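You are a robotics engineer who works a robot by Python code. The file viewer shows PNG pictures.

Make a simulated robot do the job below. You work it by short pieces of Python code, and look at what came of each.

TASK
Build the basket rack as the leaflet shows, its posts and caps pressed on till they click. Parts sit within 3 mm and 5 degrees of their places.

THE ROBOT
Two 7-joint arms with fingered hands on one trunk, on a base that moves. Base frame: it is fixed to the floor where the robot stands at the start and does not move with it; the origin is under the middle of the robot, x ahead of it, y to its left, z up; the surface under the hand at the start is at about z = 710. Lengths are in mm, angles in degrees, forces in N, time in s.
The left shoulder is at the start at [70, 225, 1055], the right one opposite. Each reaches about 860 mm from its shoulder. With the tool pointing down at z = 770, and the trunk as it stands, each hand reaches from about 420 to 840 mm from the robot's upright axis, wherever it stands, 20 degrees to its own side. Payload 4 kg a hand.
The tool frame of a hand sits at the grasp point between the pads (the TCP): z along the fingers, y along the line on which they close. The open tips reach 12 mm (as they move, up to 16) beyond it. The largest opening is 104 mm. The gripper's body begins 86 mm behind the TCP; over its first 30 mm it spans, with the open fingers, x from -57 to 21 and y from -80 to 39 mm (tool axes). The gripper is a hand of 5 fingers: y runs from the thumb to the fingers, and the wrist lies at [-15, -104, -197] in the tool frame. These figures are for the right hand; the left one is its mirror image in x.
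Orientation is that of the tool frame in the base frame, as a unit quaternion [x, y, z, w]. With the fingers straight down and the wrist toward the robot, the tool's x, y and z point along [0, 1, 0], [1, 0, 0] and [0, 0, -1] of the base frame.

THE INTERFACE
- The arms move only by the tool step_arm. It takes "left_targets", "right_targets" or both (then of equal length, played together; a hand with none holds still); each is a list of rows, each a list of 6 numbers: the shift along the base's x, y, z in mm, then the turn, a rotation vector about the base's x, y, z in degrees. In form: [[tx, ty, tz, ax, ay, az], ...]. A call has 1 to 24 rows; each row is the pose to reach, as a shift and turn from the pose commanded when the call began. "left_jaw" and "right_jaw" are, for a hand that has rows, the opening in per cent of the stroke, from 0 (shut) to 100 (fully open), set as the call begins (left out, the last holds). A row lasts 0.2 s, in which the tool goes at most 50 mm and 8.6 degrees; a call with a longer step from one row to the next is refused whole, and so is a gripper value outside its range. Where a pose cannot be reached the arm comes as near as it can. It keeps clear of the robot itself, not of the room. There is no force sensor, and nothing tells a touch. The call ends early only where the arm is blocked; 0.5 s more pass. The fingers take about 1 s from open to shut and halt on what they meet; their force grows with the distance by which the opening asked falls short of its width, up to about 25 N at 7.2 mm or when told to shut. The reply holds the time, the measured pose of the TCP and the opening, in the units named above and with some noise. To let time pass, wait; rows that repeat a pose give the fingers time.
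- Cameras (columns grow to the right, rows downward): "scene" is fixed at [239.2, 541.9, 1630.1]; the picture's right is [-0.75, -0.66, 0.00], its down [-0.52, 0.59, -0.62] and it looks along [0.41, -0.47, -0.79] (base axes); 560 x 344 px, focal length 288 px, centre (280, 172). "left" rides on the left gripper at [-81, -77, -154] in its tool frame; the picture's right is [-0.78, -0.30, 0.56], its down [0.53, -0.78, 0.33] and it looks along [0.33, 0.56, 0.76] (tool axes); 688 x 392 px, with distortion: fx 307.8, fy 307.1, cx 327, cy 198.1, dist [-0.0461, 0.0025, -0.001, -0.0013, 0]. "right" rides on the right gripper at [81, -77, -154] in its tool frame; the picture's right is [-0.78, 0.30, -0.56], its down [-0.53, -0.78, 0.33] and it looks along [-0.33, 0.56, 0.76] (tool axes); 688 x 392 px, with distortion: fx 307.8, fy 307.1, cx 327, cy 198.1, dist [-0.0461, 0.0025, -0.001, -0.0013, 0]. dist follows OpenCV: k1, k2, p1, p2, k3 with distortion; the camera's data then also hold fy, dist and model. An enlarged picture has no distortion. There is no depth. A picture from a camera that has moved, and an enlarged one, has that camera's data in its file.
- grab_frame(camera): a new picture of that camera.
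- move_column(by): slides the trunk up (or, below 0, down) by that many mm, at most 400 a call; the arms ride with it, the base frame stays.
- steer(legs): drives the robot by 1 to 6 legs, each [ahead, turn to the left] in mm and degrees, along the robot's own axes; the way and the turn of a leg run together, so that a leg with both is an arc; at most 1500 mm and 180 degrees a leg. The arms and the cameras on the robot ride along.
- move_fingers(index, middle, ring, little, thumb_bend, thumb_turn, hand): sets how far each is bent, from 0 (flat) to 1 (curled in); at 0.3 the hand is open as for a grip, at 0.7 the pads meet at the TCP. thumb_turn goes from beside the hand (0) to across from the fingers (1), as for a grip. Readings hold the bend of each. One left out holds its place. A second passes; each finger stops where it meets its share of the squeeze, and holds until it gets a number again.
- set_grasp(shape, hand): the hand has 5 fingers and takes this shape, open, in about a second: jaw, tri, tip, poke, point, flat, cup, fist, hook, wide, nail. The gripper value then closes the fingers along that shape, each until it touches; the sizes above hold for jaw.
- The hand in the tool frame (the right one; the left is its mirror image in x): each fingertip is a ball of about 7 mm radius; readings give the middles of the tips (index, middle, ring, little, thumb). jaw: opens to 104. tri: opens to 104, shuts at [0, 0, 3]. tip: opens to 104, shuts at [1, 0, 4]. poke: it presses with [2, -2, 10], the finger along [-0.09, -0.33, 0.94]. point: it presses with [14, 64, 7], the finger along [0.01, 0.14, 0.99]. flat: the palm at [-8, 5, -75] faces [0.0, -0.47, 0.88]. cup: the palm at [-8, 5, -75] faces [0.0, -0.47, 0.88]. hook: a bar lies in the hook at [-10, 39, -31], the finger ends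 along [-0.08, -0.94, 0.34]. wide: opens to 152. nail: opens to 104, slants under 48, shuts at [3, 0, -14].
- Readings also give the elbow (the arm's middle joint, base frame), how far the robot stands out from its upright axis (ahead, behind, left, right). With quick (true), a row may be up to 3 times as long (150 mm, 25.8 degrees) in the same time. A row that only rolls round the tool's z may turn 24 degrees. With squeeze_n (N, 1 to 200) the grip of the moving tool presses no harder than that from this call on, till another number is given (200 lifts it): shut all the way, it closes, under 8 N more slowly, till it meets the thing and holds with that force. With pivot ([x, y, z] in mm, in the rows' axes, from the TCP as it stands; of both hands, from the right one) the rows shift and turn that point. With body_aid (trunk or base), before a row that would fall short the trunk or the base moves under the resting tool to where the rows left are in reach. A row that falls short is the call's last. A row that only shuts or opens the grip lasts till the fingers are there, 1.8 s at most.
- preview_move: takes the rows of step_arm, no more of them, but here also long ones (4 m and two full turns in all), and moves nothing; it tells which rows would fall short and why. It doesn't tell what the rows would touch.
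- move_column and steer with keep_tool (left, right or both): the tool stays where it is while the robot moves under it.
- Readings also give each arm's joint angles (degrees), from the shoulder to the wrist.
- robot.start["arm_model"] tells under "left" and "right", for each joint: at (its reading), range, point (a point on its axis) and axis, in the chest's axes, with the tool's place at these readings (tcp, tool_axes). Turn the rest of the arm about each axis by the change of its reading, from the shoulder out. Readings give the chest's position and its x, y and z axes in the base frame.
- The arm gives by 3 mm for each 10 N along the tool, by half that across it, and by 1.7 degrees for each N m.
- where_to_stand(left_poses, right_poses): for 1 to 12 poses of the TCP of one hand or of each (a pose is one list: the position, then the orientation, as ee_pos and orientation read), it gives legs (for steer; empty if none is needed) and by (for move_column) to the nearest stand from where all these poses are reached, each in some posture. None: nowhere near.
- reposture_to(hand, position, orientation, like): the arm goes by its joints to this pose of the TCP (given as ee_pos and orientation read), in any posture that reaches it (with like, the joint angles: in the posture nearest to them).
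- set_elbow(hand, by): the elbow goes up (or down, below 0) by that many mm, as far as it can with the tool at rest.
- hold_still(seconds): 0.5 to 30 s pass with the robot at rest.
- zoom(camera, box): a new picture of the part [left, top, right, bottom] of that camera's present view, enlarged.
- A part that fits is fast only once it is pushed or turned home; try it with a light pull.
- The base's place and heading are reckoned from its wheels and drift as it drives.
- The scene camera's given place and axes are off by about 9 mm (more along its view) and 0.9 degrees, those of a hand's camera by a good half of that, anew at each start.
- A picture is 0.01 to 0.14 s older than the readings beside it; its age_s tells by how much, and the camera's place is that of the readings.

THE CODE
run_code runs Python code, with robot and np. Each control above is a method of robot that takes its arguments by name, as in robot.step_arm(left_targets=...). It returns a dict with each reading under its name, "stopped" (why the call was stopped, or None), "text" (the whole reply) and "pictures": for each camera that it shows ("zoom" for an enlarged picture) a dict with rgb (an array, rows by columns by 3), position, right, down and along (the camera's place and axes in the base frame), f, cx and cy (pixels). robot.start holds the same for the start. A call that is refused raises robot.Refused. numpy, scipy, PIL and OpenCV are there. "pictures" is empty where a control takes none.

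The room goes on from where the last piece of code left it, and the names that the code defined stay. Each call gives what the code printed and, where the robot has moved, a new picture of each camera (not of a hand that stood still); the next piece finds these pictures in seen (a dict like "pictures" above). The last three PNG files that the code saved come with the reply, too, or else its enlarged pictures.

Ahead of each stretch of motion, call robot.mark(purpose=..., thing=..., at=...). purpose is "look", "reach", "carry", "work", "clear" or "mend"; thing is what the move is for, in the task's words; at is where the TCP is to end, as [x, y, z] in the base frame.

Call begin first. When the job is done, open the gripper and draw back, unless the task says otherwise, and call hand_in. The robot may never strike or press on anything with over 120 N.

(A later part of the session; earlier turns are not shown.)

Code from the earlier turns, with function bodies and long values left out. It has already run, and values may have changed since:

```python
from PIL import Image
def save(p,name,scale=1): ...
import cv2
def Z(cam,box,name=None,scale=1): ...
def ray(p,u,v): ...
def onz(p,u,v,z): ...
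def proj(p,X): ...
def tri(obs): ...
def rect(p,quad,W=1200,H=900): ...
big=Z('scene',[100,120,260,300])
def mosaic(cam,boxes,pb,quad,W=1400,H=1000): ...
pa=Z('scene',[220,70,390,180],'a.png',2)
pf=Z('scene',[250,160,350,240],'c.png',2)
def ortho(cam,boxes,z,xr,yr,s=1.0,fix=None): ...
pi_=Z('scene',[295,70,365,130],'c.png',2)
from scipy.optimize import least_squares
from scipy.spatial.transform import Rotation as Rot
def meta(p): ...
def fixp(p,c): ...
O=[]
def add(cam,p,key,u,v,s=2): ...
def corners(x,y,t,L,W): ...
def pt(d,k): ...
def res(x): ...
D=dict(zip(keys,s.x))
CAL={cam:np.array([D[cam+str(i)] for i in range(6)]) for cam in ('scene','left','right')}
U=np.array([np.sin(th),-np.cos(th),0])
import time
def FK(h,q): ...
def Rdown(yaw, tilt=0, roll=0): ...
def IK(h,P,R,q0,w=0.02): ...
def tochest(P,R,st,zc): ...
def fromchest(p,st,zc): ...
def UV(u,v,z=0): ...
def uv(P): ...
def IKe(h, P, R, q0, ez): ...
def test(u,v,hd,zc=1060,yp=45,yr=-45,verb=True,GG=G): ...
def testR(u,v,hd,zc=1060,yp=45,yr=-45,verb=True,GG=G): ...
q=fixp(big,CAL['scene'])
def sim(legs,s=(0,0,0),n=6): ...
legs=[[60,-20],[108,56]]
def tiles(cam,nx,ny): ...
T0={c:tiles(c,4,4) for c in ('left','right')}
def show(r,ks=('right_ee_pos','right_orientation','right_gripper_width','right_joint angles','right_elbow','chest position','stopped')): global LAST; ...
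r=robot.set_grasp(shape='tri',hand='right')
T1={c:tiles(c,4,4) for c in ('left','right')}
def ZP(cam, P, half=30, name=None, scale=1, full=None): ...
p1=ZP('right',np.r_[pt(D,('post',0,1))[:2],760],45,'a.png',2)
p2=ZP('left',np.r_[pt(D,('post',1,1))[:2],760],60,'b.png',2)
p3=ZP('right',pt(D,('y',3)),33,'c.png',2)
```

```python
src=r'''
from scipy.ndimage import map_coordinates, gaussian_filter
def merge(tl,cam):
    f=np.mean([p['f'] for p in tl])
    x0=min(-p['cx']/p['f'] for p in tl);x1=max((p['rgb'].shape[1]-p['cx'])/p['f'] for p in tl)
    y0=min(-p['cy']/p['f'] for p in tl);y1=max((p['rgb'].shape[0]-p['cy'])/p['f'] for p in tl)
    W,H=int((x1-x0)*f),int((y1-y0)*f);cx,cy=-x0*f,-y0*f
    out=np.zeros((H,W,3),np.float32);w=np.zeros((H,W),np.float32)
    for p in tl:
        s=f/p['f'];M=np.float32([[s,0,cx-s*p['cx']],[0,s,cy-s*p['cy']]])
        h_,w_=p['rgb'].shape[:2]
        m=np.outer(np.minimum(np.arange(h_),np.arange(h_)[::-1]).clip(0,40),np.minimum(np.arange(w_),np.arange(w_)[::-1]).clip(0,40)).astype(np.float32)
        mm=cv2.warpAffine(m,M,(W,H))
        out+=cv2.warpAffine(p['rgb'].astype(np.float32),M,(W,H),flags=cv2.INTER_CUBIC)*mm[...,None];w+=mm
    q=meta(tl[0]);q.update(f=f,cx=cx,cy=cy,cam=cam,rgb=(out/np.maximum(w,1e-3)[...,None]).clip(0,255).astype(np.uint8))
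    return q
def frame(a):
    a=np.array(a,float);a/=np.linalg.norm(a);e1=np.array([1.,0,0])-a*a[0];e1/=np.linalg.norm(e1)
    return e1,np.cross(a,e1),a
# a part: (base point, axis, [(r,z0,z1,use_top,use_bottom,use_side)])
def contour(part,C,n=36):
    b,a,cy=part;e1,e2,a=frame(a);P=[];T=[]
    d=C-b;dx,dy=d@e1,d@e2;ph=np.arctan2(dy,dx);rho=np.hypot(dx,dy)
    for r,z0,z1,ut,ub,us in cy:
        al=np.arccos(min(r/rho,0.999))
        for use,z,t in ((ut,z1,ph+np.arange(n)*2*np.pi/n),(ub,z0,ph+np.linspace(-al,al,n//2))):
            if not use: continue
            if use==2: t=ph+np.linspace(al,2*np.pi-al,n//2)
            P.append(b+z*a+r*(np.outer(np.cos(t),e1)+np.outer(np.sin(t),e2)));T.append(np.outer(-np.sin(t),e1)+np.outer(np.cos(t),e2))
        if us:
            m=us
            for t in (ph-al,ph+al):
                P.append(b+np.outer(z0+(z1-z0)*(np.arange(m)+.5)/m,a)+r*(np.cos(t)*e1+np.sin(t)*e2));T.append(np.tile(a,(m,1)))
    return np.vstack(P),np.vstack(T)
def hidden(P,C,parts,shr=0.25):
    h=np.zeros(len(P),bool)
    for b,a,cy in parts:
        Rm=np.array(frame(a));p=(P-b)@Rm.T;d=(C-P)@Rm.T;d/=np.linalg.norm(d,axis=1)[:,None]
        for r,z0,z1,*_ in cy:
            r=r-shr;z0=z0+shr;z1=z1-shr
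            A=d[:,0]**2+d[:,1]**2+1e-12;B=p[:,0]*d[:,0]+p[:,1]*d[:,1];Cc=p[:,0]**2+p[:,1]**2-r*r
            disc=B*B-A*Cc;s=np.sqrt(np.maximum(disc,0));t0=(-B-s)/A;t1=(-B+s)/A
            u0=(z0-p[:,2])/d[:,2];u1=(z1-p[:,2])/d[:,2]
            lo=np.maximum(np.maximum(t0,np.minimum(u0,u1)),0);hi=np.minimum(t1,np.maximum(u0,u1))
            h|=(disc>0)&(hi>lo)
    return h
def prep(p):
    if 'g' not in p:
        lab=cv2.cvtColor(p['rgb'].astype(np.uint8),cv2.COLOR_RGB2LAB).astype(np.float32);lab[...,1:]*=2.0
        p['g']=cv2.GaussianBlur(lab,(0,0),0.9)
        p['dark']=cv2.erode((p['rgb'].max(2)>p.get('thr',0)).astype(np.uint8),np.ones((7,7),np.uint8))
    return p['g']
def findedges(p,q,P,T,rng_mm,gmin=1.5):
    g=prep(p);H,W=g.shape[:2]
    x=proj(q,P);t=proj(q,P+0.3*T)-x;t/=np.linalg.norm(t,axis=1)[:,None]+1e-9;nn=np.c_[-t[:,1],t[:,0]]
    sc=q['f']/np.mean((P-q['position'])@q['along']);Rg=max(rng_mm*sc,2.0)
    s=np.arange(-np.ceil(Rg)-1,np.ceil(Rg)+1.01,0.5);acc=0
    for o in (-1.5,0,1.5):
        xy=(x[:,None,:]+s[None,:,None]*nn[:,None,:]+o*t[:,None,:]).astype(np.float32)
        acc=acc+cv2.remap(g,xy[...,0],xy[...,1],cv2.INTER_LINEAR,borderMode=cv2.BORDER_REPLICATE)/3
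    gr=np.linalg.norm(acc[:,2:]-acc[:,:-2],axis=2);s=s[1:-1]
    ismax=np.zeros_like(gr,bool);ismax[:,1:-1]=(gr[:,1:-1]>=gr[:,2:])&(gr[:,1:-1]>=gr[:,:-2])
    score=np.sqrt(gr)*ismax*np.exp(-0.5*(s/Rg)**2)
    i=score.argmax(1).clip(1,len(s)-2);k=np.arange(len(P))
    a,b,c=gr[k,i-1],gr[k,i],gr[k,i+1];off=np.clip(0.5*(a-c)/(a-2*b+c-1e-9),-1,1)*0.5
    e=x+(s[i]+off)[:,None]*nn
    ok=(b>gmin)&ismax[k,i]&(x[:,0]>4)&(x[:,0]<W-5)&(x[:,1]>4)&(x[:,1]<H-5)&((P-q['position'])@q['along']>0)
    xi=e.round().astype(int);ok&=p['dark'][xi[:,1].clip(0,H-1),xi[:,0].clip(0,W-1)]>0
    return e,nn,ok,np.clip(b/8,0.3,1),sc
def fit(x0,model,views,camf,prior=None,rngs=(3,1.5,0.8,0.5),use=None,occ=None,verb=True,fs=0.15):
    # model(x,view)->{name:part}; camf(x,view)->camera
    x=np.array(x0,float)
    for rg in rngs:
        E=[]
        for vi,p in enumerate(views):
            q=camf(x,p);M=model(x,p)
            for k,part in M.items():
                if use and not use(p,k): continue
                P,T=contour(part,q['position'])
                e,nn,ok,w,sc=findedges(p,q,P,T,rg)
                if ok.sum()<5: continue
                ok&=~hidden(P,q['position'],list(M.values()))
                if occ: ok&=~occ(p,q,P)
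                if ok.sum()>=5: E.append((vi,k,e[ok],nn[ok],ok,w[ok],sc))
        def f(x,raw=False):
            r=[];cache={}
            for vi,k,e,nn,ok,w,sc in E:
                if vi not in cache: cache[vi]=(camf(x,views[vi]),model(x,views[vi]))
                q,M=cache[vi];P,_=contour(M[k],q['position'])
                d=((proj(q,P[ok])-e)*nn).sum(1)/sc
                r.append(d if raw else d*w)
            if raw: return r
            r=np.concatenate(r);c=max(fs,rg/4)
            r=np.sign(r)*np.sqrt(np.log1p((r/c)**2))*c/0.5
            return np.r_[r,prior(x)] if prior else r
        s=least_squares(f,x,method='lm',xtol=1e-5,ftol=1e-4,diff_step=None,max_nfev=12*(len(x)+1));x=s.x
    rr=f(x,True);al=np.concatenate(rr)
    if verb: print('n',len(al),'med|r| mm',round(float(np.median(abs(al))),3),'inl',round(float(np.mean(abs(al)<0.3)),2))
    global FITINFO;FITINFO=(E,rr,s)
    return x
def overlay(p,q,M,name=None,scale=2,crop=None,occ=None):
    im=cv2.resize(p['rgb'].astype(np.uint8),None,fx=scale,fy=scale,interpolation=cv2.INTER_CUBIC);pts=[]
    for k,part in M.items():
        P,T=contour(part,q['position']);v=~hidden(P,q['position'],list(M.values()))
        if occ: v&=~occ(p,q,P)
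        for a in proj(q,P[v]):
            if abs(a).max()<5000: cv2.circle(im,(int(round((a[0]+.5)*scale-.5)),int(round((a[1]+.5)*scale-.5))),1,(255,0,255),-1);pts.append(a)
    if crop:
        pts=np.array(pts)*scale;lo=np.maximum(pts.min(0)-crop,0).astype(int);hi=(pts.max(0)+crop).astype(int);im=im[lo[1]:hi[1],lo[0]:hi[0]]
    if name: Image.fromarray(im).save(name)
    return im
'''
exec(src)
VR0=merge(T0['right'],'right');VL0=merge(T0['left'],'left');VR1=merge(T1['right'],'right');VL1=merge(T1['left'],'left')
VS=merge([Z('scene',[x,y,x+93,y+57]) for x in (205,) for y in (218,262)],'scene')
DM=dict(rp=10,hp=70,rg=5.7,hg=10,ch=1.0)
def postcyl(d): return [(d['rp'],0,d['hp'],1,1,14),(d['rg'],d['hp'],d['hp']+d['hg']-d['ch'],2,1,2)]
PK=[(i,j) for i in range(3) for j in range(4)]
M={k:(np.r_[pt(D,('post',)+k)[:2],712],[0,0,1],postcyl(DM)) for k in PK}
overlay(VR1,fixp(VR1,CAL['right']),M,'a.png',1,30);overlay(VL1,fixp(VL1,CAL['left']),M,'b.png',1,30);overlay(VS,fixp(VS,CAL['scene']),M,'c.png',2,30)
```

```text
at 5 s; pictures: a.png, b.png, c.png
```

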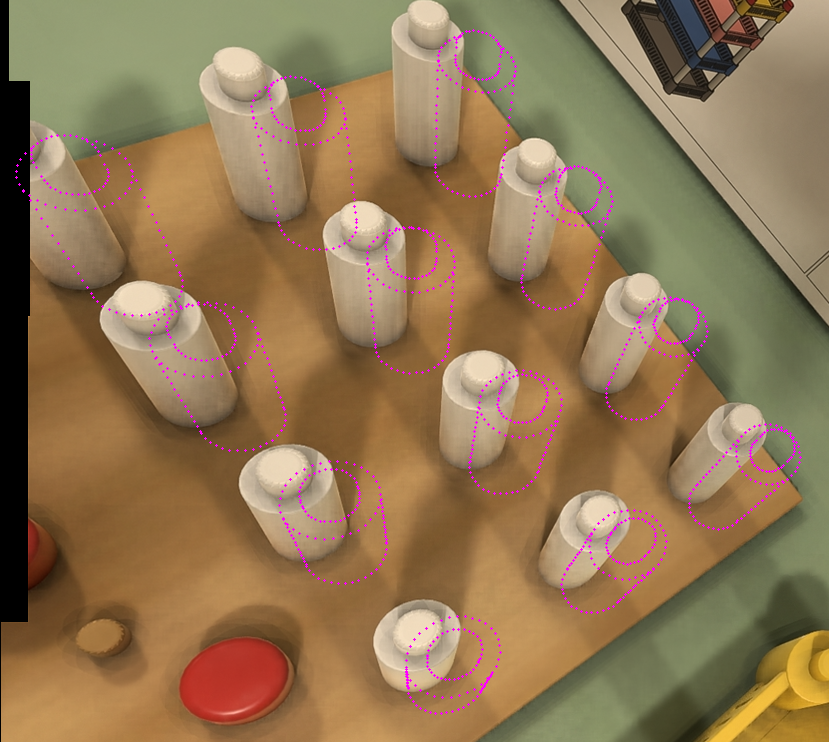

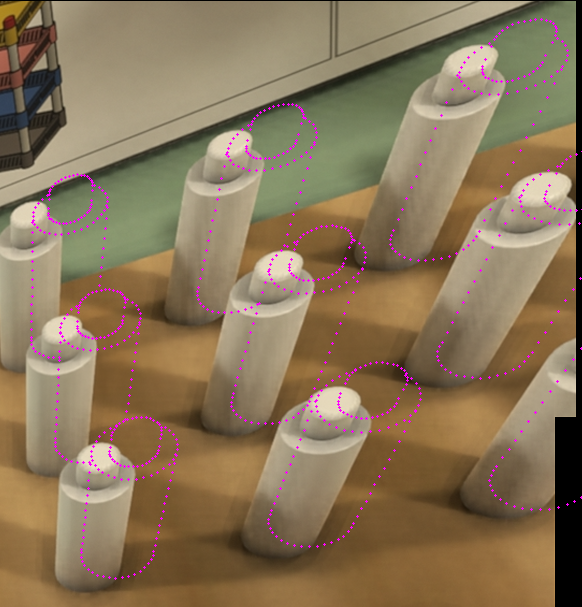

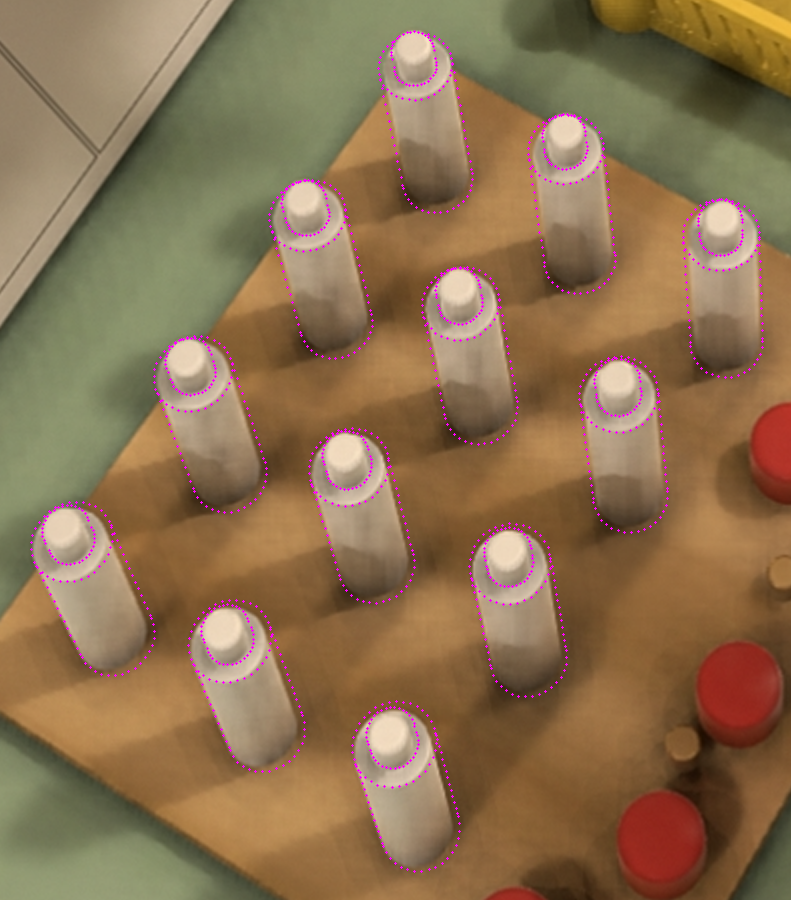

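```python
def drift(p,w):
    Rz=Rot.from_euler('z',w[2],degrees=True).as_matrix();q=dict(p)
    q['position']=Rz@p['position']+[w[0],w[1],0]
    for k in ('right','down','along'): q[k]=Rz@p[k]
    return q
R1=meta(seen['right']);L1=meta(seen['left'])
O1=[]
for k,a in {(0,0):(110,93),(0,1):(143,136),(0,2):(174,177),(0,3):(205,217),(1,0):(56,109),(1,1):(91,155),(1,2):(126,201),(1,3):(163,244),(2,1):(25,180),(2,2):(68,229),(2,3):(109,280)}.items(): O1.append(('right',R1,('post',)+k,*a,0.7))
O1+=[('right',meta(p3),('y',3),306,147,0.7),('right',R1,('t',0),317.5,290,0.7),('right',R1,('t',1),119.5,48,0.7),('right',R1,('cap',3),56,293,0.7)]
for k,a in {(0,0):(420,229),(0,1):(776,101),(1,0):(478,430),(1,1):(863,315),(1,2):(1326,178),(2,0):(542,657),(2,1):(959,560)}.items(): O1.append(('left',meta(p2),('post',)+k,a[0]/2,a[1]/2,1.5))
O1+=[('left',L1,('t',1),457,78,0.7),('left',L1,('cap',0),560,186,1),('left',L1,('cap',1),607,196,1),('left',L1,('cap',2),658,186,1)]
x0=dict(D,wx=0,wy=0,wt=0);keys=list(x0)
def res(x):
    d=dict(zip(keys,x));r=[];w=[d['wx'],d['wy'],d['wt']]
    C={cam:np.array([d[cam+str(i)] for i in range(6)]) for cam in ('scene','left','right')}
    for cam,p,k,u,v in O: r+=list((proj(drift(fixp(p,C[cam]),w),pt(d,k))[0]-[u,v])/0.7)
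    for cam,p,k,u,v,sg in O1: r+=list((proj(fixp(p,C[cam]),pt(d,k))[0]-[u,v])/sg)
    r+=list(C['scene']/[5,5,8,.55,.55,.55])+list(C['left']/[3,3,4,.35,.35,.35])+list(C['right']/[3,3,4,.35,.35,.35])
    return np.array(r)
s=least_squares(res,[x0[k] for k in keys],loss='soft_l1')
D=dict(zip(keys,s.x));print({k:round(float(v),1) for k,v in D.items()})
rr=res(s.x)[:2*len(O+O1)].reshape(-1,2)
print([(o[0],o[2],r.round(1)) for o,r in zip(O+O1,rr) if abs(r).max()>1.5])
CAL={cam:np.array([D[cam+str(i)] for i in range(6)]) for cam in ('scene','left','right')}
WD=np.array([D['wx'],D['wy'],D['wt']])
VR0['old']=VL0['old']=True
def camq(p,cal=None,w=None):
    q=fixp({k:v for k,v in p.items() if k not in('rgb','g','dark')},(cal or CAL)[p['cam']])
    return drift(q,WD if w is None else w) if (p.get('old') or p['cam']=='scene') else q
DM=dict(rp=9.2,hp=66,rg=5.2,hg=10,ch=1.0)
M={k:(np.r_[pt(D,('post',)+k)[:2],D['zpost']-76],[0,0,1],postcyl(DM)) for k in PK}
overlay(VR1,camq(VR1),M,'a.png',1,30);overlay(VL1,camq(VL1),M,'b.png',1,30);overlay(VL0,camq(VL0),M,'c.png',1,30)
```

```text
{'L': 216.9, 'W': 146.4, 'zp': 760.3, 'zpost': 796.1, 'zcap': 734.4, 'zt': 717.6, 'zb': 714.0, 'px': 576.5, 'py': 452.6, 'pth': 12.7, 'pd1': 47.9, 'pd2': 49.9, 'g_x': 847.0, 'g_y': -423.1, 'g_t': 23.9, 'b_x': 880.4, 'b_y': -21.9, 'b_t': 16.0, 'p_x': 702.3, 'p_y': -144.1, 'p_t': 15.5, 'y_x': 570.9, 'y_y': 102.1, 'y_t': 14.7, 'cap0x': 444.4, 'cap0y': 434.5, 'cap1x': 434.2, 'cap1y': 393.8, 'cap2x': 445.5, 'cap2y': 353.7, 'cap3x': 478.8, 'cap3y': 299.3, 't0x': 736.2, 't0y': 164.4, 't1x': 626.3, 't1y': 569.1, 'bd0x': 645.8, 'bd0y': 283.2, 'bd1x': 403.7, 'bd1y': 444.9, 'bd2x': 449.1, 'bd2y': 240.6, 'bd3x': 599.9, 'bd3y': 488.7, 'scene0': -7.8, 'scene1': -1.1, 'scene2': -1.4, 'scene3': 0.0, 'scene4': -0.5, 'scene5':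 -0.3, 'left0': 4.5, 'left1': 1.2, 'left2': -2.2, 'left3': -0.1, 'left4': -0.3, 'left5': -0.1, 'right0': -0.0, 'right1': -1.6, 'right2': -0.1, 'right3': -0.3, 'right4': 0.1, 'right5': 0.4, 'wx': 2.7, 'wy': -4.5, 'wt': 1.6}
[('right', ('y', 1), array([-0.5,  1.6])), ('left', ('y', 0), array([ 1.9, -1.1])), ('left', ('y', 3), array([-0.8, -2.1])), ('scene', ('post', 0, 0), array([ 1.8, -0.6])), ('scene', ('t', 1), array([-1.2,  2.2])), ('left', ('bd', 1), array([1.6, 0.1])), ('scene', ('bd', 1), array([-1.7,  0.1])), ('right', ('post', 0, 0), array([1.7, 0. ])), ('right', ('post', 0, 1), array([-0.5, -1.9])), ('right', ('post', 1, 3), array([-2.1,  1.8])), ('right', ('post', 2, 1), array([5.1, 0.1])), ('right', ('post', 2, 2), array([-0. ,  2.3])), ('right', ('post', 2, 3), array([-1.9,  0.1])), ('right', ('t', 0), array([2.8, 1.7]))]
at 5 s; pictures: a.png, b.png, c.png
```

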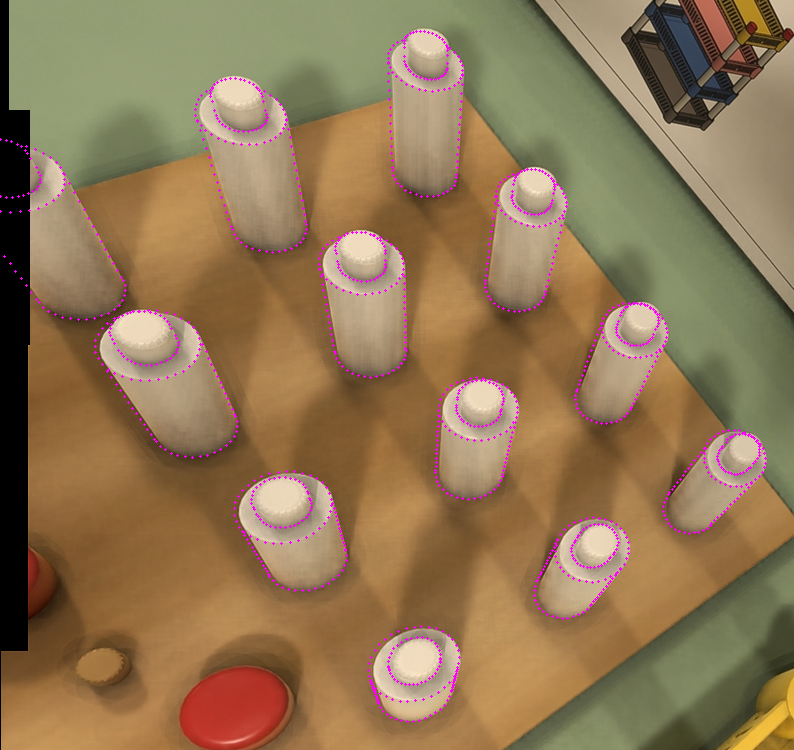

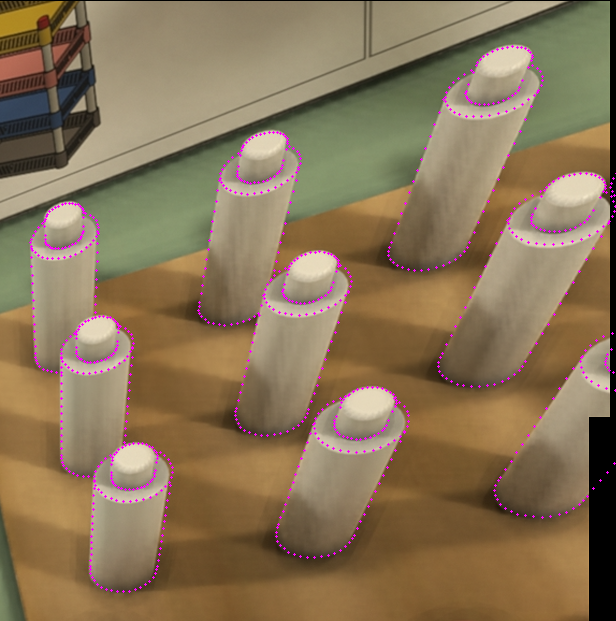

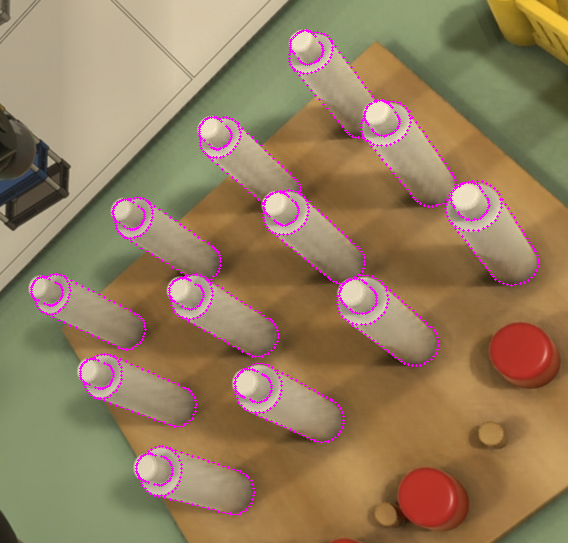

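```python
for p in (pa,pf,pi_): p['cam']='scene'
p3['cam']='right'
def colcyl(d): return [(d['rc'],0,d['hc'],1,1,8),(d['rg'],d['hc'],d['hc']+d['hg']-d['ch'],2,1,2)]
def basket(d,c,R,name):
    # c: centre of the underside; R columns: u (long), v (short), up
    return {(name,i):(c+R@np.array([a*d['L']/2,b*d['W']/2,0]),R[:,2],colcyl(d)) for i,(a,b) in enumerate(((-1,-1),(1,-1),(1,1),(-1,1)))}
def Rb(t,a=0,b=0): return Rot.from_euler('z',t-90,degrees=True).as_matrix()@Rot.from_euler('xy',[a,b],degrees=True).as_matrix()
def boxhid(P,C,c,R,lo,hi):
    p=(P-c)@R;dd=(C-P)@R+1e-9;t0=(np.array(lo)-p)/dd;t1=(np.array(hi)-p)/dd
    return np.maximum(np.minimum(t0,t1).max(1),0)<np.minimum(np.maximum(t0,t1).min(1),1)
def wallhid(P,C,d,c,R):
    L,W,h=d['L']/2,d['W']/2,d['hc']-0.7;t=4;o=np.zeros(len(P),bool)
    for s in (-1,1):
        o|=boxhid(P,C,c,R,[-L+10,s*(W+2.5)-t,0],[L-10,s*(W+2.5)+t,h])|boxhid(P,C,c,R,[s*(L+2.5)-t,-W+10,0],[s*(L+2.5)+t,W-10,h])
    return o|boxhid(P,C,c,R,[-L,-W,-0.5],[L,W,5])
X=dict(rp=8.8,hp=66,rg=5.0,hg=10,ch=1.0,rc=12,hc=38,L=D['L'],W=D['W'],zt=712.5,zb=720)
for k in PK: X['px%d%d'%k],X['py%d%d'%k]=pt(D,('post',)+k)[:2]
for k in D:
    if k[1]=='_' or k[:-1] in ('scene','left','right') or k[0]=='w': X[k]=D[k]
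KX=list(X)
def worldmodel(x,p):
    d=dict(zip(KX,x));M={}
    for k in p['parts']:
        if k=='posts':
            for k in PK: M[('post',)+k]=(np.array([d['px%d%d'%k],d['py%d%d'%k],d['zb']]),[0,0,1],postcyl(d))
        else: M.update(basket(d,np.array([d[k+'_x'],d[k+'_y'],d['zt']]),Rb(d[k+'_t']),k))
    return M
def worldcam(x,p):
    d=dict(zip(KX,x));return camq(p,{p['cam']:np.array([d[p['cam']+str(i)] for i in range(6)])},[d['wx'],d['wy'],d['wt']])
def worldprior(x):
    d=dict(zip(KX,x));C={cam:np.array([d[cam+str(i)] for i in range(6)]) for cam in ('scene','left','right')}
    return np.r_[C['scene']/[5,5,8,.55,.55,.55],C['left']/[3,3,4,.35,.35,.35],C['right']/[3,3,4,.35,.35,.35],(d['ch']-1)*30,(x-X0)*0.02]
def worldocc(p,q,P):
    o=np.zeros(len(P),bool)
    for k in p['parts']:
        if k!='posts': o|=wallhid(P,q['position'],X,np.array([X[k+'_x'],X[k+'_y'],X['zt']]),Rb(X[k+'_t']))
    return o
VR0['parts']=list('ybp');VL0['parts']=['posts','y'];VR1['parts']=['posts','y','b'];VL1['parts']=['posts'];VS['parts']=['posts'];pa['parts']=list('bp');pf['parts']=['y'];pi_['parts']=['g']
skip={(id(VR0),('p',2)),(id(VR0),('p',1)),(id(pa),('p',1)),(id(pf),('y',0)),(id(VR1),('b',0)),(id(VR1),('b',3)),(id(VR1),('y',2))}
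VIEWS=[VR0,VL0,VR1,VL1,VS,pa,pf,pi_]
for v in (VR0,VL0,VR1,VL1): v['thr']=15
X0=np.array([X[k] for k in KX]);t=time.time()
x=fit(X0,worldmodel,VIEWS,worldcam,worldprior,rngs=(2.5,1.5,0.8),use=lambda p,k:(id(p),k) not in skip,occ=worldocc)
print(time.time()-t);X=dict(zip(KX,x));print({k:round(float(v),2) for k,v in X.items()})
overlay(VR0,worldcam(x,VR0),worldmodel(x,VR0),'a.png',1,30,worldocc);overlay(VR1,worldcam(x,VR1),worldmodel(x,VR1),'b.png',1,30,worldocc);overlay(pi_,worldcam(x,pi_),worldmodel(x,pi_),'c.png',2,30,worldocc)
```

```text
Traceback (most recent call last):
  File "code16", line 19, in <module>
    if k[1]=='_' or k[:-1] in ('scene','left','right') or k[0]=='w': X[k]=D[k]
       ~^^^
IndexError: string index out of range
at 5 s; pictures: none, as the robot has not moved
```

```python
for k in D:
    if k[1:2]=='_' or k[:-1] in ('scene','left','right') or k[0]=='w': X[k]=D[k]
KX=list(X)
def worldmodel(x,p):
    d=dict(zip(KX,x));M={}
    for k in p['parts']:
        if k=='posts':
            for k in PK: M[('post',)+k]=(np.array([d['px%d%d'%k],d['py%d%d'%k],d['zb']]),[0,0,1],postcyl(d))
        else: M.update(basket(d,np.array([d[k+'_x'],d[k+'_y'],d['zt']]),Rb(d[k+'_t']),k))
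    return M
def worldcam(x,p):
    d=dict(zip(KX,x));return camq(p,{p['cam']:np.array([d[p['cam']+str(i)] for i in range(6)])},[d['wx'],d['wy'],d['wt']])
def worldprior(x):
    d=dict(zip(KX,x));C={cam:np.array([d[cam+str(i)] for i in range(6)]) for cam in ('scene','left','right')}
    return np.r_[C['scene']/[5,5,8,.55,.55,.55],C['left']/[3,3,4,.35,.35,.35],C['right']/[3,3,4,.35,.35,.35],(d['ch']-1)*30,(x-X0)*0.02]
def worldocc(p,q,P):
    o=np.zeros(len(P),bool)
    for k in p['parts']:
        if k!='posts': o|=wallhid(P,q['position'],X,np.array([X[k+'_x'],X[k+'_y'],X['zt']]),Rb(X[k+'_t']))
    return o
VR0['parts']=list('ybp');VL0['parts']=['posts','y'];VR1['parts']=['posts','y','b'];VL1['parts']=['posts'];VS['parts']=['posts'];pa['parts']=list('bp');pf['parts']=['y'];pi_['parts']=['g']
skip={(id(VR0),('p',2)),(id(VR0),('p',1)),(id(pa),('p',1)),(id(pf),('y',0)),(id(VR1),('b',0)),(id(VR1),('b',3)),(id(VR1),('y',2))}
VIEWS=[VR0,VL0,VR1,VL1,VS,pa,pf,pi_]
for v in (VR0,VL0,VR1,VL1): v['thr']=15
X0=np.array([X[k] for k in KX]);t=time.time()
x=fit(X0,worldmodel,VIEWS,worldcam,worldprior,rngs=(2.5,1.5,0.8),use=lambda p,k:(id(p),k) not in skip,occ=worldocc)
print(time.time()-t);X=dict(zip(KX,x));print({k:round(float(v),2) for k,v in X.items()})
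overlay(VR0,worldcam(x,VR0),worldmodel(x,VR0),'a.png',1,30,worldocc);overlay(VR1,worldcam(x,VR1),worldmodel(x,VR1),'b.png',1,30,worldocc);overlay(pi_,worldcam(x,pi_),worldmodel(x,pi_),'c.png',2,30,worldocc)
```

```text
n 7124 med|r| mm 0.109 inl 0.81
62.57032346725464
{'rp': 9.06, 'hp': 65.69, 'rg': 4.86, 'hg': 12.39, 'ch': 1.0, 'rc': 12.1, 'hc': 39.63, 'L': 218.5, 'W': 147.42, 'zt': 708.1, 'zb': 718.06, 'px00': 578.32, 'py00': 453.4, 'px01': 589.51, 'py01': 404.26, 'px02': 600.66, 'py02': 355.13, 'px03': 611.87, 'py03': 305.99, 'px10': 531.13, 'py10': 442.67, 'px11': 542.32, 'py11': 393.52, 'px12': 553.49, 'py12': 344.39, 'px13': 564.64, 'py13': 295.26, 'px20': 483.95, 'py20': 431.96, 'px21': 495.13, 'py21': 382.81, 'px22': 506.3, 'py22': 333.69, 'px23': 517.47, 'py23': 284.54, 'g_x': 852.8, 'g_y': -428.65, 'g_t': 24.17, 'b_x': 885.35, 'b_y': -24.39, 'b_t': 16.18, 'p_x': 706.51, 'p_y': -148.18, 'p_t': 15.51, 'y_x': 573.19, 'y_y': 100.0, 'y_t': 14.89, 'scene0': -11.73, 'scene1': 1.78, 'scene2': -2.59, 'scene3': 0.19, 'scene4': -0.39, 'scene5': -0.48, 'left0': 4.46, 'left1': 1.8, 'left2': -3.48, 'left3': -0.11, 'left4': -0.41, 'left5': -0.36, 'right0': 1.18, 'right1': -1.63, 'right2': -0.09, 'right3': -0.36, 'right4': 0.05, 'right5': 0.37, 'wx': 3.67, 'wy': -6.17, 'wt': 1.58}
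at 5 s; pictures: a.png, b.png, c.png
```

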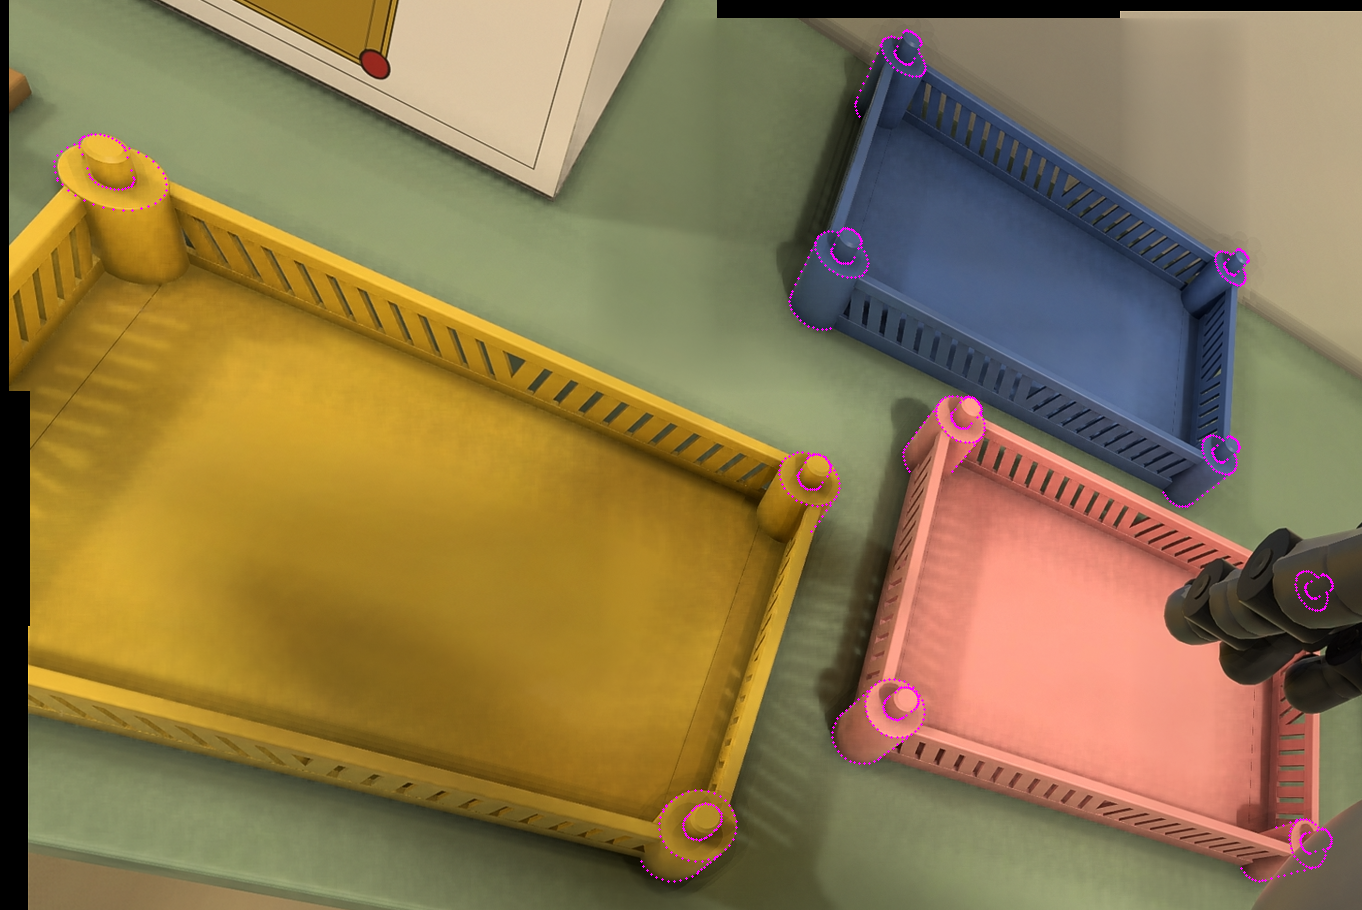

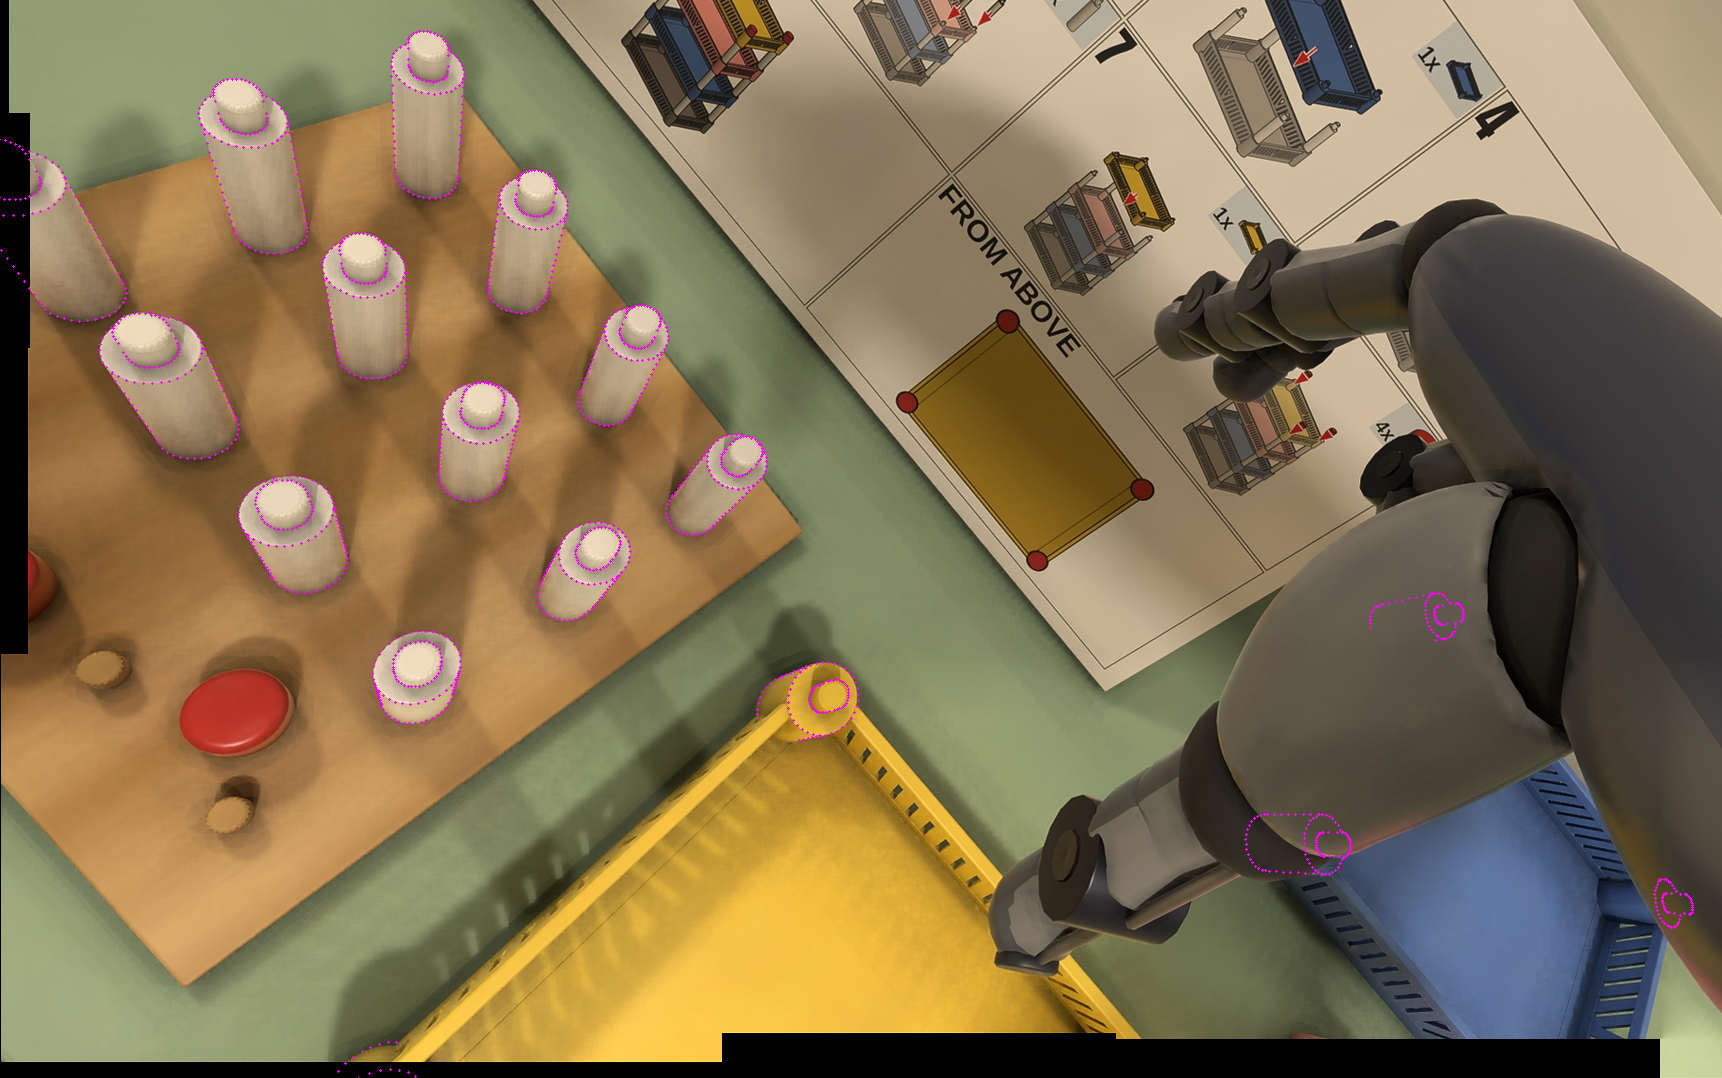

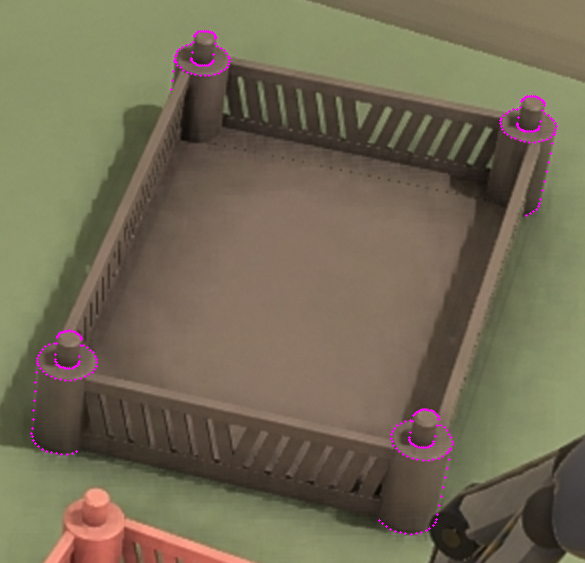

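```python
src2=r'''
from scipy.interpolate import CubicSpline, PchipInterpolator
from scipy.spatial.transform import Slerp
def rdg(r,h): return np.array(r[h+'_ee_pos'],float),Rot.from_quat(r[h+'_orientation']).as_matrix()
def path(h,wps,vmax=46,amax=8.0,acc=22,vend=None,start=None,blend=60):
    # wps: list of (pos,R or None); rounded corners; returns poses per row
    p0,R0=start or CMD[h]
    Ps=[p0]+[np.array(w[0],float) for w in wps];Rs=[R0]+[w[1] for w in wps]
    sl=np.r_[0,np.cumsum([max(np.linalg.norm(b-a),1e-3) for a,b in zip(Ps,Ps[1:])])]
    if Rs[-1] is None: Rs[-1]=[r for r in Rs if r is not None][-1]
    ki=[i for i,r in enumerate(Rs) if r is not None]
    SL=Slerp(sl[ki],Rot.from_matrix([Rs[i] for i in ki]))
    s=np.linspace(0,sl[-1],600);Ps=np.array(Ps)
    P=np.stack([np.interp(s,sl,Ps[:,k]) for k in range(3)],1)
    for i in range(1,len(Ps)-1):
        b=wps[i-1][2] if len(wps[i-1])>2 else blend
        b0=min(b,(sl[i]-sl[i-1])*(0.9 if i==1 else 0.5));b1=min(b,(sl[i+1]-sl[i])*(0.9 if i==len(Ps)-2 else 0.5))
        if b<=0: continue
        A=Ps[i]+(Ps[i-1]-Ps[i])*b0/(sl[i]-sl[i-1]);B=Ps[i]+(Ps[i+1]-Ps[i])*b1/(sl[i+1]-sl[i])
        m=(s>sl[i]-b0)&(s<sl[i]+b1);t=((s[m]-sl[i]+b0)/(b0+b1))[:,None]
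        P[m]=(1-t)**2*A+2*t*(1-t)*Ps[i]+t*t*B
    RR=SL(s)
    dl=np.maximum(np.linalg.norm(np.diff(P,axis=0),axis=1),np.degrees((RR[1:]*RR[:-1].inv()).magnitude())*vmax/amax)
    L=np.r_[0,np.cumsum(dl+1e-9)]
    vend=vend or acc
    for n in range(1,200):
        k=np.arange(n);st=np.minimum(np.minimum(acc*(k+1),vend+acc*(n-1-k)),vmax)
        if st.sum()>=L[-1]: break
    c=np.cumsum(st)/st.sum()*L[-1];si=np.interp(c,L,s)
    return [(np.array([np.interp(a,s,P[:,k]) for k in range(3)]),SL(min(a,sl[-1])).as_matrix()) for a in si]
def rows(h,poses,start=None):
    p0,R0=start or CMD[h]
    return [[float(a) for a in np.r_[p-p0,np.degrees(Rot.from_matrix(R@R0.T).as_rotvec())]] for p,R in poses]
def run(h,poses,jaw=None,verb=True,**kw):
    global LAST
    n=int(np.ceil(len(poses)/24));m=int(np.ceil(len(poses)/n))
    for i in range(n):
        ps=poses[i*m:(i+1)*m];a={h+'_targets':rows(h,ps)};a.update(kw)
        if jaw is not None and i==0: a[h+'_jaw']=float(jaw)
        r=robot.step_arm(**a);LAST={**LAST,**{k:v for k,v in r.items() if k!='pictures'}}
        CMD[h]=ps[-1];p,R=rdg(r,h)
        e=p-ps[-1][0];er=np.degrees(Rot.from_matrix(R@ps[-1][1].T).as_rotvec())
        if verb: print(f"t={r['time_s']} rows={len(ps)} pos={p} err={e} rot={er} w={r[h+'_gripper_width']} q={np.round(r[h+'_joint angles'])} elbow={uv(r[h+'_elbow']).round()} chest={r['chest position'][2]}")
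        if r['stopped'] or np.linalg.norm(e)>20:
            print('STOPPED',r['stopped'],r['text']);CMD[h]=(p,R);raise RuntimeError('stopped')
    return r
def go(h,wps,jaw=None,kw={},**k): return run(h,path(h,wps,**k),jaw,**kw)
def prev(h,poses):
    r=robot.preview_move(**{h+'_targets':rows(h,poses)});print(r['text'])
'''
exec(src2)
CMD={h:rdg(LAST,h) for h in ('left','right')}
CMD['right']=(np.array([616.05,230.15,943.5]),Rdown(37.0))
th=np.radians(14.6);U=np.array([np.sin(th),-np.cos(th),0]);V=np.array([np.cos(th),np.sin(th),0])
def setcal():
    global CAL,WD
    CAL={cam:np.array([X[cam+str(i)] for i in range(6)]) for cam in ('scene','left','right')};WD=np.array([X['wx'],X['wy'],X['wt']])
setcal()
GC=corners(X['g_x'],X['g_y'],X['g_t'],X['L'],X['W']);print(GC)
ps=[([578,453,850],Rdown(58)),([578,453,772],Rdown(58)),([578,453,865],Rdown(58)),(UV(0,700,880),Rdown(38)),(UV(230,730,880),Rdown(18)),(UV(480,760,880),Rdown(-5)),(np.r_[GC[2],870],Rdown(-27)),(np.r_[GC[2],795],Rdown(-27)),(np.r_[GC[1],860],Rdown(-35)),(np.r_[GC[1],795],Rdown(-35)),(np.r_[GC[3],795],Rdown(-20)),(np.r_[GC[0],795],Rdown(-25))]
prev('right',[(np.array(a,float),b) for a,b in ps])
```

```text
[[ 740.83 -359.15]
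 [ 830.27 -558.5 ]
 [ 964.77 -498.16]
 [ 875.33 -298.8 ]]
every row is in reach
right fingertips at the last pose, as now bent (base frame): [[796.0, -375.0, 792.0], [790.0, -392.0, 791.0], [723.0, -378.0, 847.0], [716.0, -388.0, 852.0], [687.0, -334.0, 793.0]]
at 5 s; pictures: scene
```

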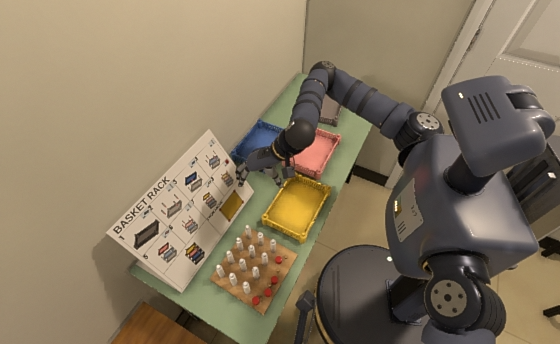

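```python
YP=57.8
P=np.array([X['px00'],X['py00'],0])
robot.mark(purpose='reach',thing='post',at=[P[0],P[1],772])
r=go('right',[(P+[0,-15,880],None),(P+[0,0,830],Rdown(YP))],jaw=36)
print(r['right_fingertips'],r['right_bend'])
VR2=merge(tiles('right',4,4),'right')
overlay(VR2,camq(VR2),worldmodel(x,{'parts':['posts']}),'a.png',1,60)
```

```text
t=7.1 rows=7 pos=[576.8 455.2 831. ] err=[-1.52  1.8   1.  ] rot=[-0.22  0.06  0.26] w=37.0 q=[  88.    4.  -92.   76. -122.   66. -122.] elbow=[  98.  617. 1037.] chest=1054.7
[[9.6, 26.1, 4.2], [-9.0, 24.8, 4.0], [-25.1, -6.6, -54.8], [-37.2, -7.8, -61.6], [0.3, -26.4, 3.0]] [0.56, 0.56, 0.95, 0.96, 0.56, 1.0]
at 7 s; pictures: scene, right, a.png
```

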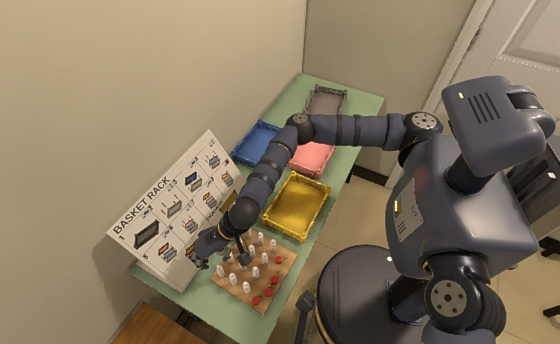

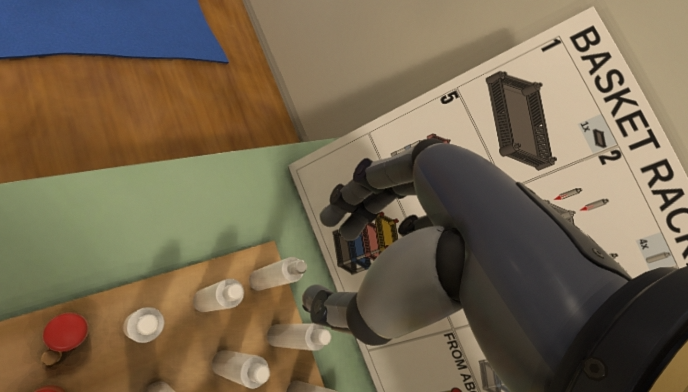

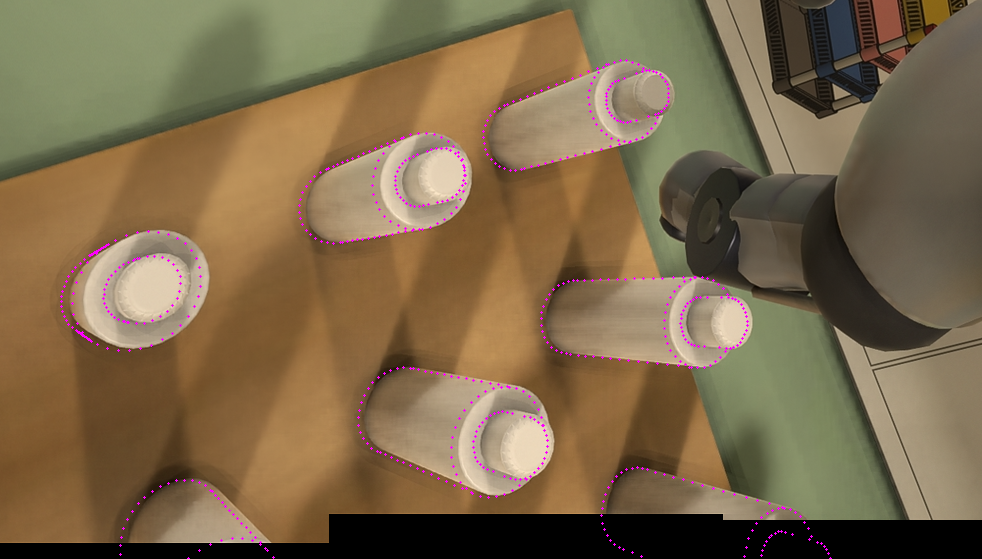

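```python
X.update(px=X['px00'],py=X['py00'],pth=12.82,pd1=48.4,pd2=50.4)
for k in PK: X.pop('px%d%d'%k);X.pop('py%d%d'%k)
def postxy(d,k):
    t=np.radians(d['pth']);v=np.array([np.cos(t),np.sin(t)]);u=np.array([np.sin(t),-np.cos(t)])
    return np.array([d['px'],d['py']])-k[0]*d['pd1']*v+k[1]*d['pd2']*u
def worldmodel(x,p):
    d=dict(zip(KX,x));M={}
    for k in p['parts']:
        if k=='posts':
            for k in p.get('pk',PK): M[('post',)+k]=(np.r_[postxy(d,k),d['zb']],[0,0,1],postcyl(d))
        else: M.update(basket(d,np.array([d[k+'_x'],d[k+'_y'],d['zt']]),Rb(d[k+'_t']),k))
    return M
def addview(p,name,parts):
    global KX
    p['parts']=parts;p['name']=name;p['thr']=15
    for i in range(6): X.setdefault(f'n{name}{i}',0.)
    if not any(v is p for v in VIEWS): VIEWS.append(p)
    KX=list(X)
def worldcam(x,p):
    d=dict(zip(KX,x));c=np.array([d[p['cam']+str(i)] for i in range(6)])
    if 'name' in p: c=c+np.array([d[f"n{p['name']}{i}"] for i in range(6)])
    return camq(p,{p['cam']:c},[d['wx'],d['wy'],d['wt']])
def worldprior(x):
    d=dict(zip(KX,x));C={cam:np.array([d[cam+str(i)] for i in range(6)]) for cam in ('scene','left','right')}
    n=[d[k]/(0.3 if k[-1] in '012' else 0.07) for k in KX if k[0]=='n']
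    return np.r_[C['scene']/[5,5,8,.55,.55,.55],C['left']/[3,3,4,.35,.35,.35],C['right']/[3,3,4,.35,.35,.35],(d['ch']-1)*30,(x-X0)*0.02,n]
for p,n in ((VR0,'R0'),(VL0,'L0'),(VR1,'R1'),(VL1,'L1')): addview(p,n,p['parts'])
addview(VR2,'R2',['posts'])
for k in (1,2): skip.add((id(VR1),('b',k)))
def BA(rngs=(1.5,0.8,0.5)):
    global X0,x,X
    X0=np.array([X[k] for k in KX]);t=time.time()
    x=fit(X0,worldmodel,VIEWS,worldcam,worldprior,rngs=rngs,use=lambda p,k:(id(p),k) not in skip,occ=worldocc)
    X=dict(zip(KX,x));setcal();print(round(time.time()-t),{k:round(float(v),2) for k,v in X.items()})
BA()
overlay(VR2,worldcam(x,VR2),worldmodel(x,VR2),'a.png',1,60)
```

```text
n 7936 med|r| mm 0.092 inl 0.85
69 {'rp': 9.04, 'hp': 65.59, 'rg': 4.88, 'hg': 12.29, 'ch': 1.0, 'rc': 12.0, 'hc': 39.52, 'L': 217.33, 'W': 146.89, 'zt': 710.7, 'zb': 719.11, 'g_x': 847.89, 'g_y': -424.73, 'g_t': 24.01, 'b_x': 881.37, 'b_y': -22.5, 'b_t': 16.02, 'p_x': 702.97, 'p_y': -145.39, 'p_t': 15.39, 'y_x': 571.16, 'y_y': 101.68, 'y_t': 14.72, 'scene0': -13.64, 'scene1': 0.64, 'scene2': -1.0, 'scene3': 0.13, 'scene4': -0.3, 'scene5': -0.4, 'left0': 3.45, 'left1': 1.26, 'left2': -2.64, 'left3': -0.08, 'left4': -0.32, 'left5': -0.31, 'right0': 0.16, 'right1': -2.06, 'right2': -1.08, 'right3': -0.34, 'right4': 0.06, 'right5': 0.45, 'wx': 2.1, 'wy': -5.63, 'wt': 1.56, 'px': 577.8, 'py': 453.63, 'pth': 12.71, 'pd1': 48.27, 'pd2': 50.28, 'nR00': 0.0, 'nR01': 0.04, 'nR02': -0.21, 'nR03': 0.03, 'nR04': -0.04, 'nR05': 0.05, 'nL00': -0.13, 'nL01': -0.22, 'nL02': -0.18, 'nL03': -0.01, 'nL04': -0.04, 'nL05': -0.03, 'nR10': 0.02, 'nR11': -0.05, 'nR12': 0.3, 'nR13': -0.05, 'nR14': 0.07, 'nR15': 0.01, 'nL10': 0.16, 'nL11': 0.23, 'nL12': 0.17, 'nL13': 0.01, 'nL14': 0.02, 'nL15': 0.02, 'nR20': -0.03, 'nR21': -0.01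, 'nR22': -0.1, 'nR23': 0.01, 'nR24': -0.03, 'nR25': -0.04}
at 7 s; pictures: a.png
```

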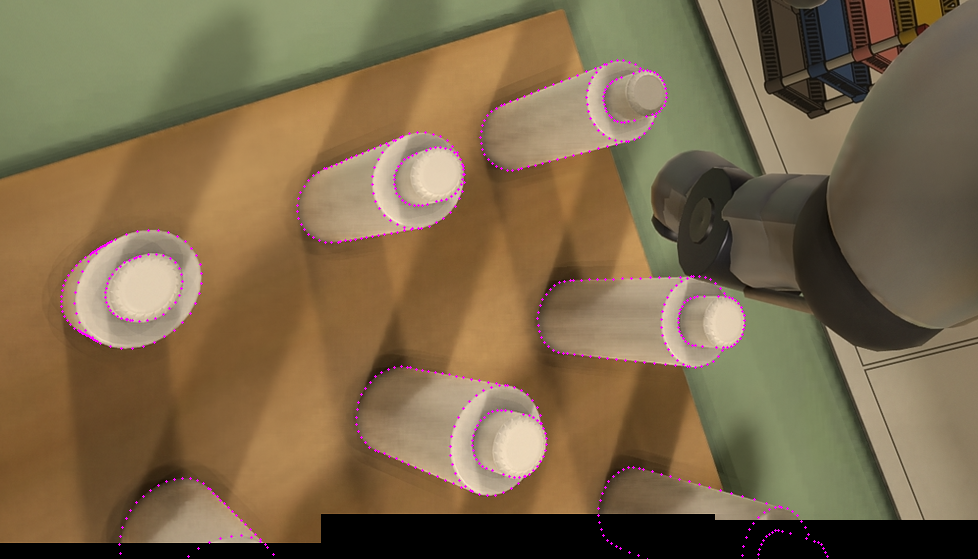

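```python
def tipov(p,q,tips,pose,rad=7,scale=2,name=None):
    im=cv2.resize(p['rgb'],None,fx=scale,fy=scale,interpolation=cv2.INTER_CUBIC);im=(255*(im/255.)**0.7).astype(np.uint8);pts=[]
    for t in tips:
        c=pose[0]+pose[1]@np.array(t);e1,e2,a=frame(c-q['position']);tt=np.linspace(0,6.283,40)
        for b in proj(q,c+rad*(np.outer(np.cos(tt),e1)+np.outer(np.sin(tt),e2))):
            b=(b+.5)*scale-.5;cv2.circle(im,(int(round(b[0])),int(round(b[1]))),1,(255,0,255),-1);pts.append(b)
    pts=np.array(pts);lo=np.maximum(pts.min(0)-80,0).astype(int);hi=(pts.max(0)+160).astype(int)
    Image.fromarray(im[lo[1]:hi[1],lo[0]:hi[0]]).save(name)
tp=LAST['right_fingertips']
tipov(VR2,camq(VR2),[tp[0],tp[1],tp[4]],rdg(LAST,'right'),name='a.png')
tipov(VR1,camq(VR1),[[8.8, 58.3, 2.9], [-8.5, 58.5, 4.2],[0.3, -59.5, 1.5]],(np.array([616.1, 230.2, 943.4]),Rot.from_quat([0.447, 0.895, -0.001, 0.0]).as_matrix()),scale=1.3,name='b.png')
p,R=rdg(LAST,'right');print(R.T@(VR2['position']-p), R.T@np.c_[VR2['right'],VR2['down'],VR2['along']])
print((np.array([616.1, 230.2, 943.4])-VR1['position'])@-Rdown(37))
ZP('scene',np.r_[postxy(X,(0,0)),820],29,'c.png',2);
```

```text
[  80.48  -77.26 -153.09] [[-0.78 -0.53 -0.33]
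 [ 0.29 -0.78  0.56]
 [-0.56  0.33  0.76]]
[  82.18  -77.81 -154.9 ]
at 7 s; pictures: a.png, b.png, c.png
```

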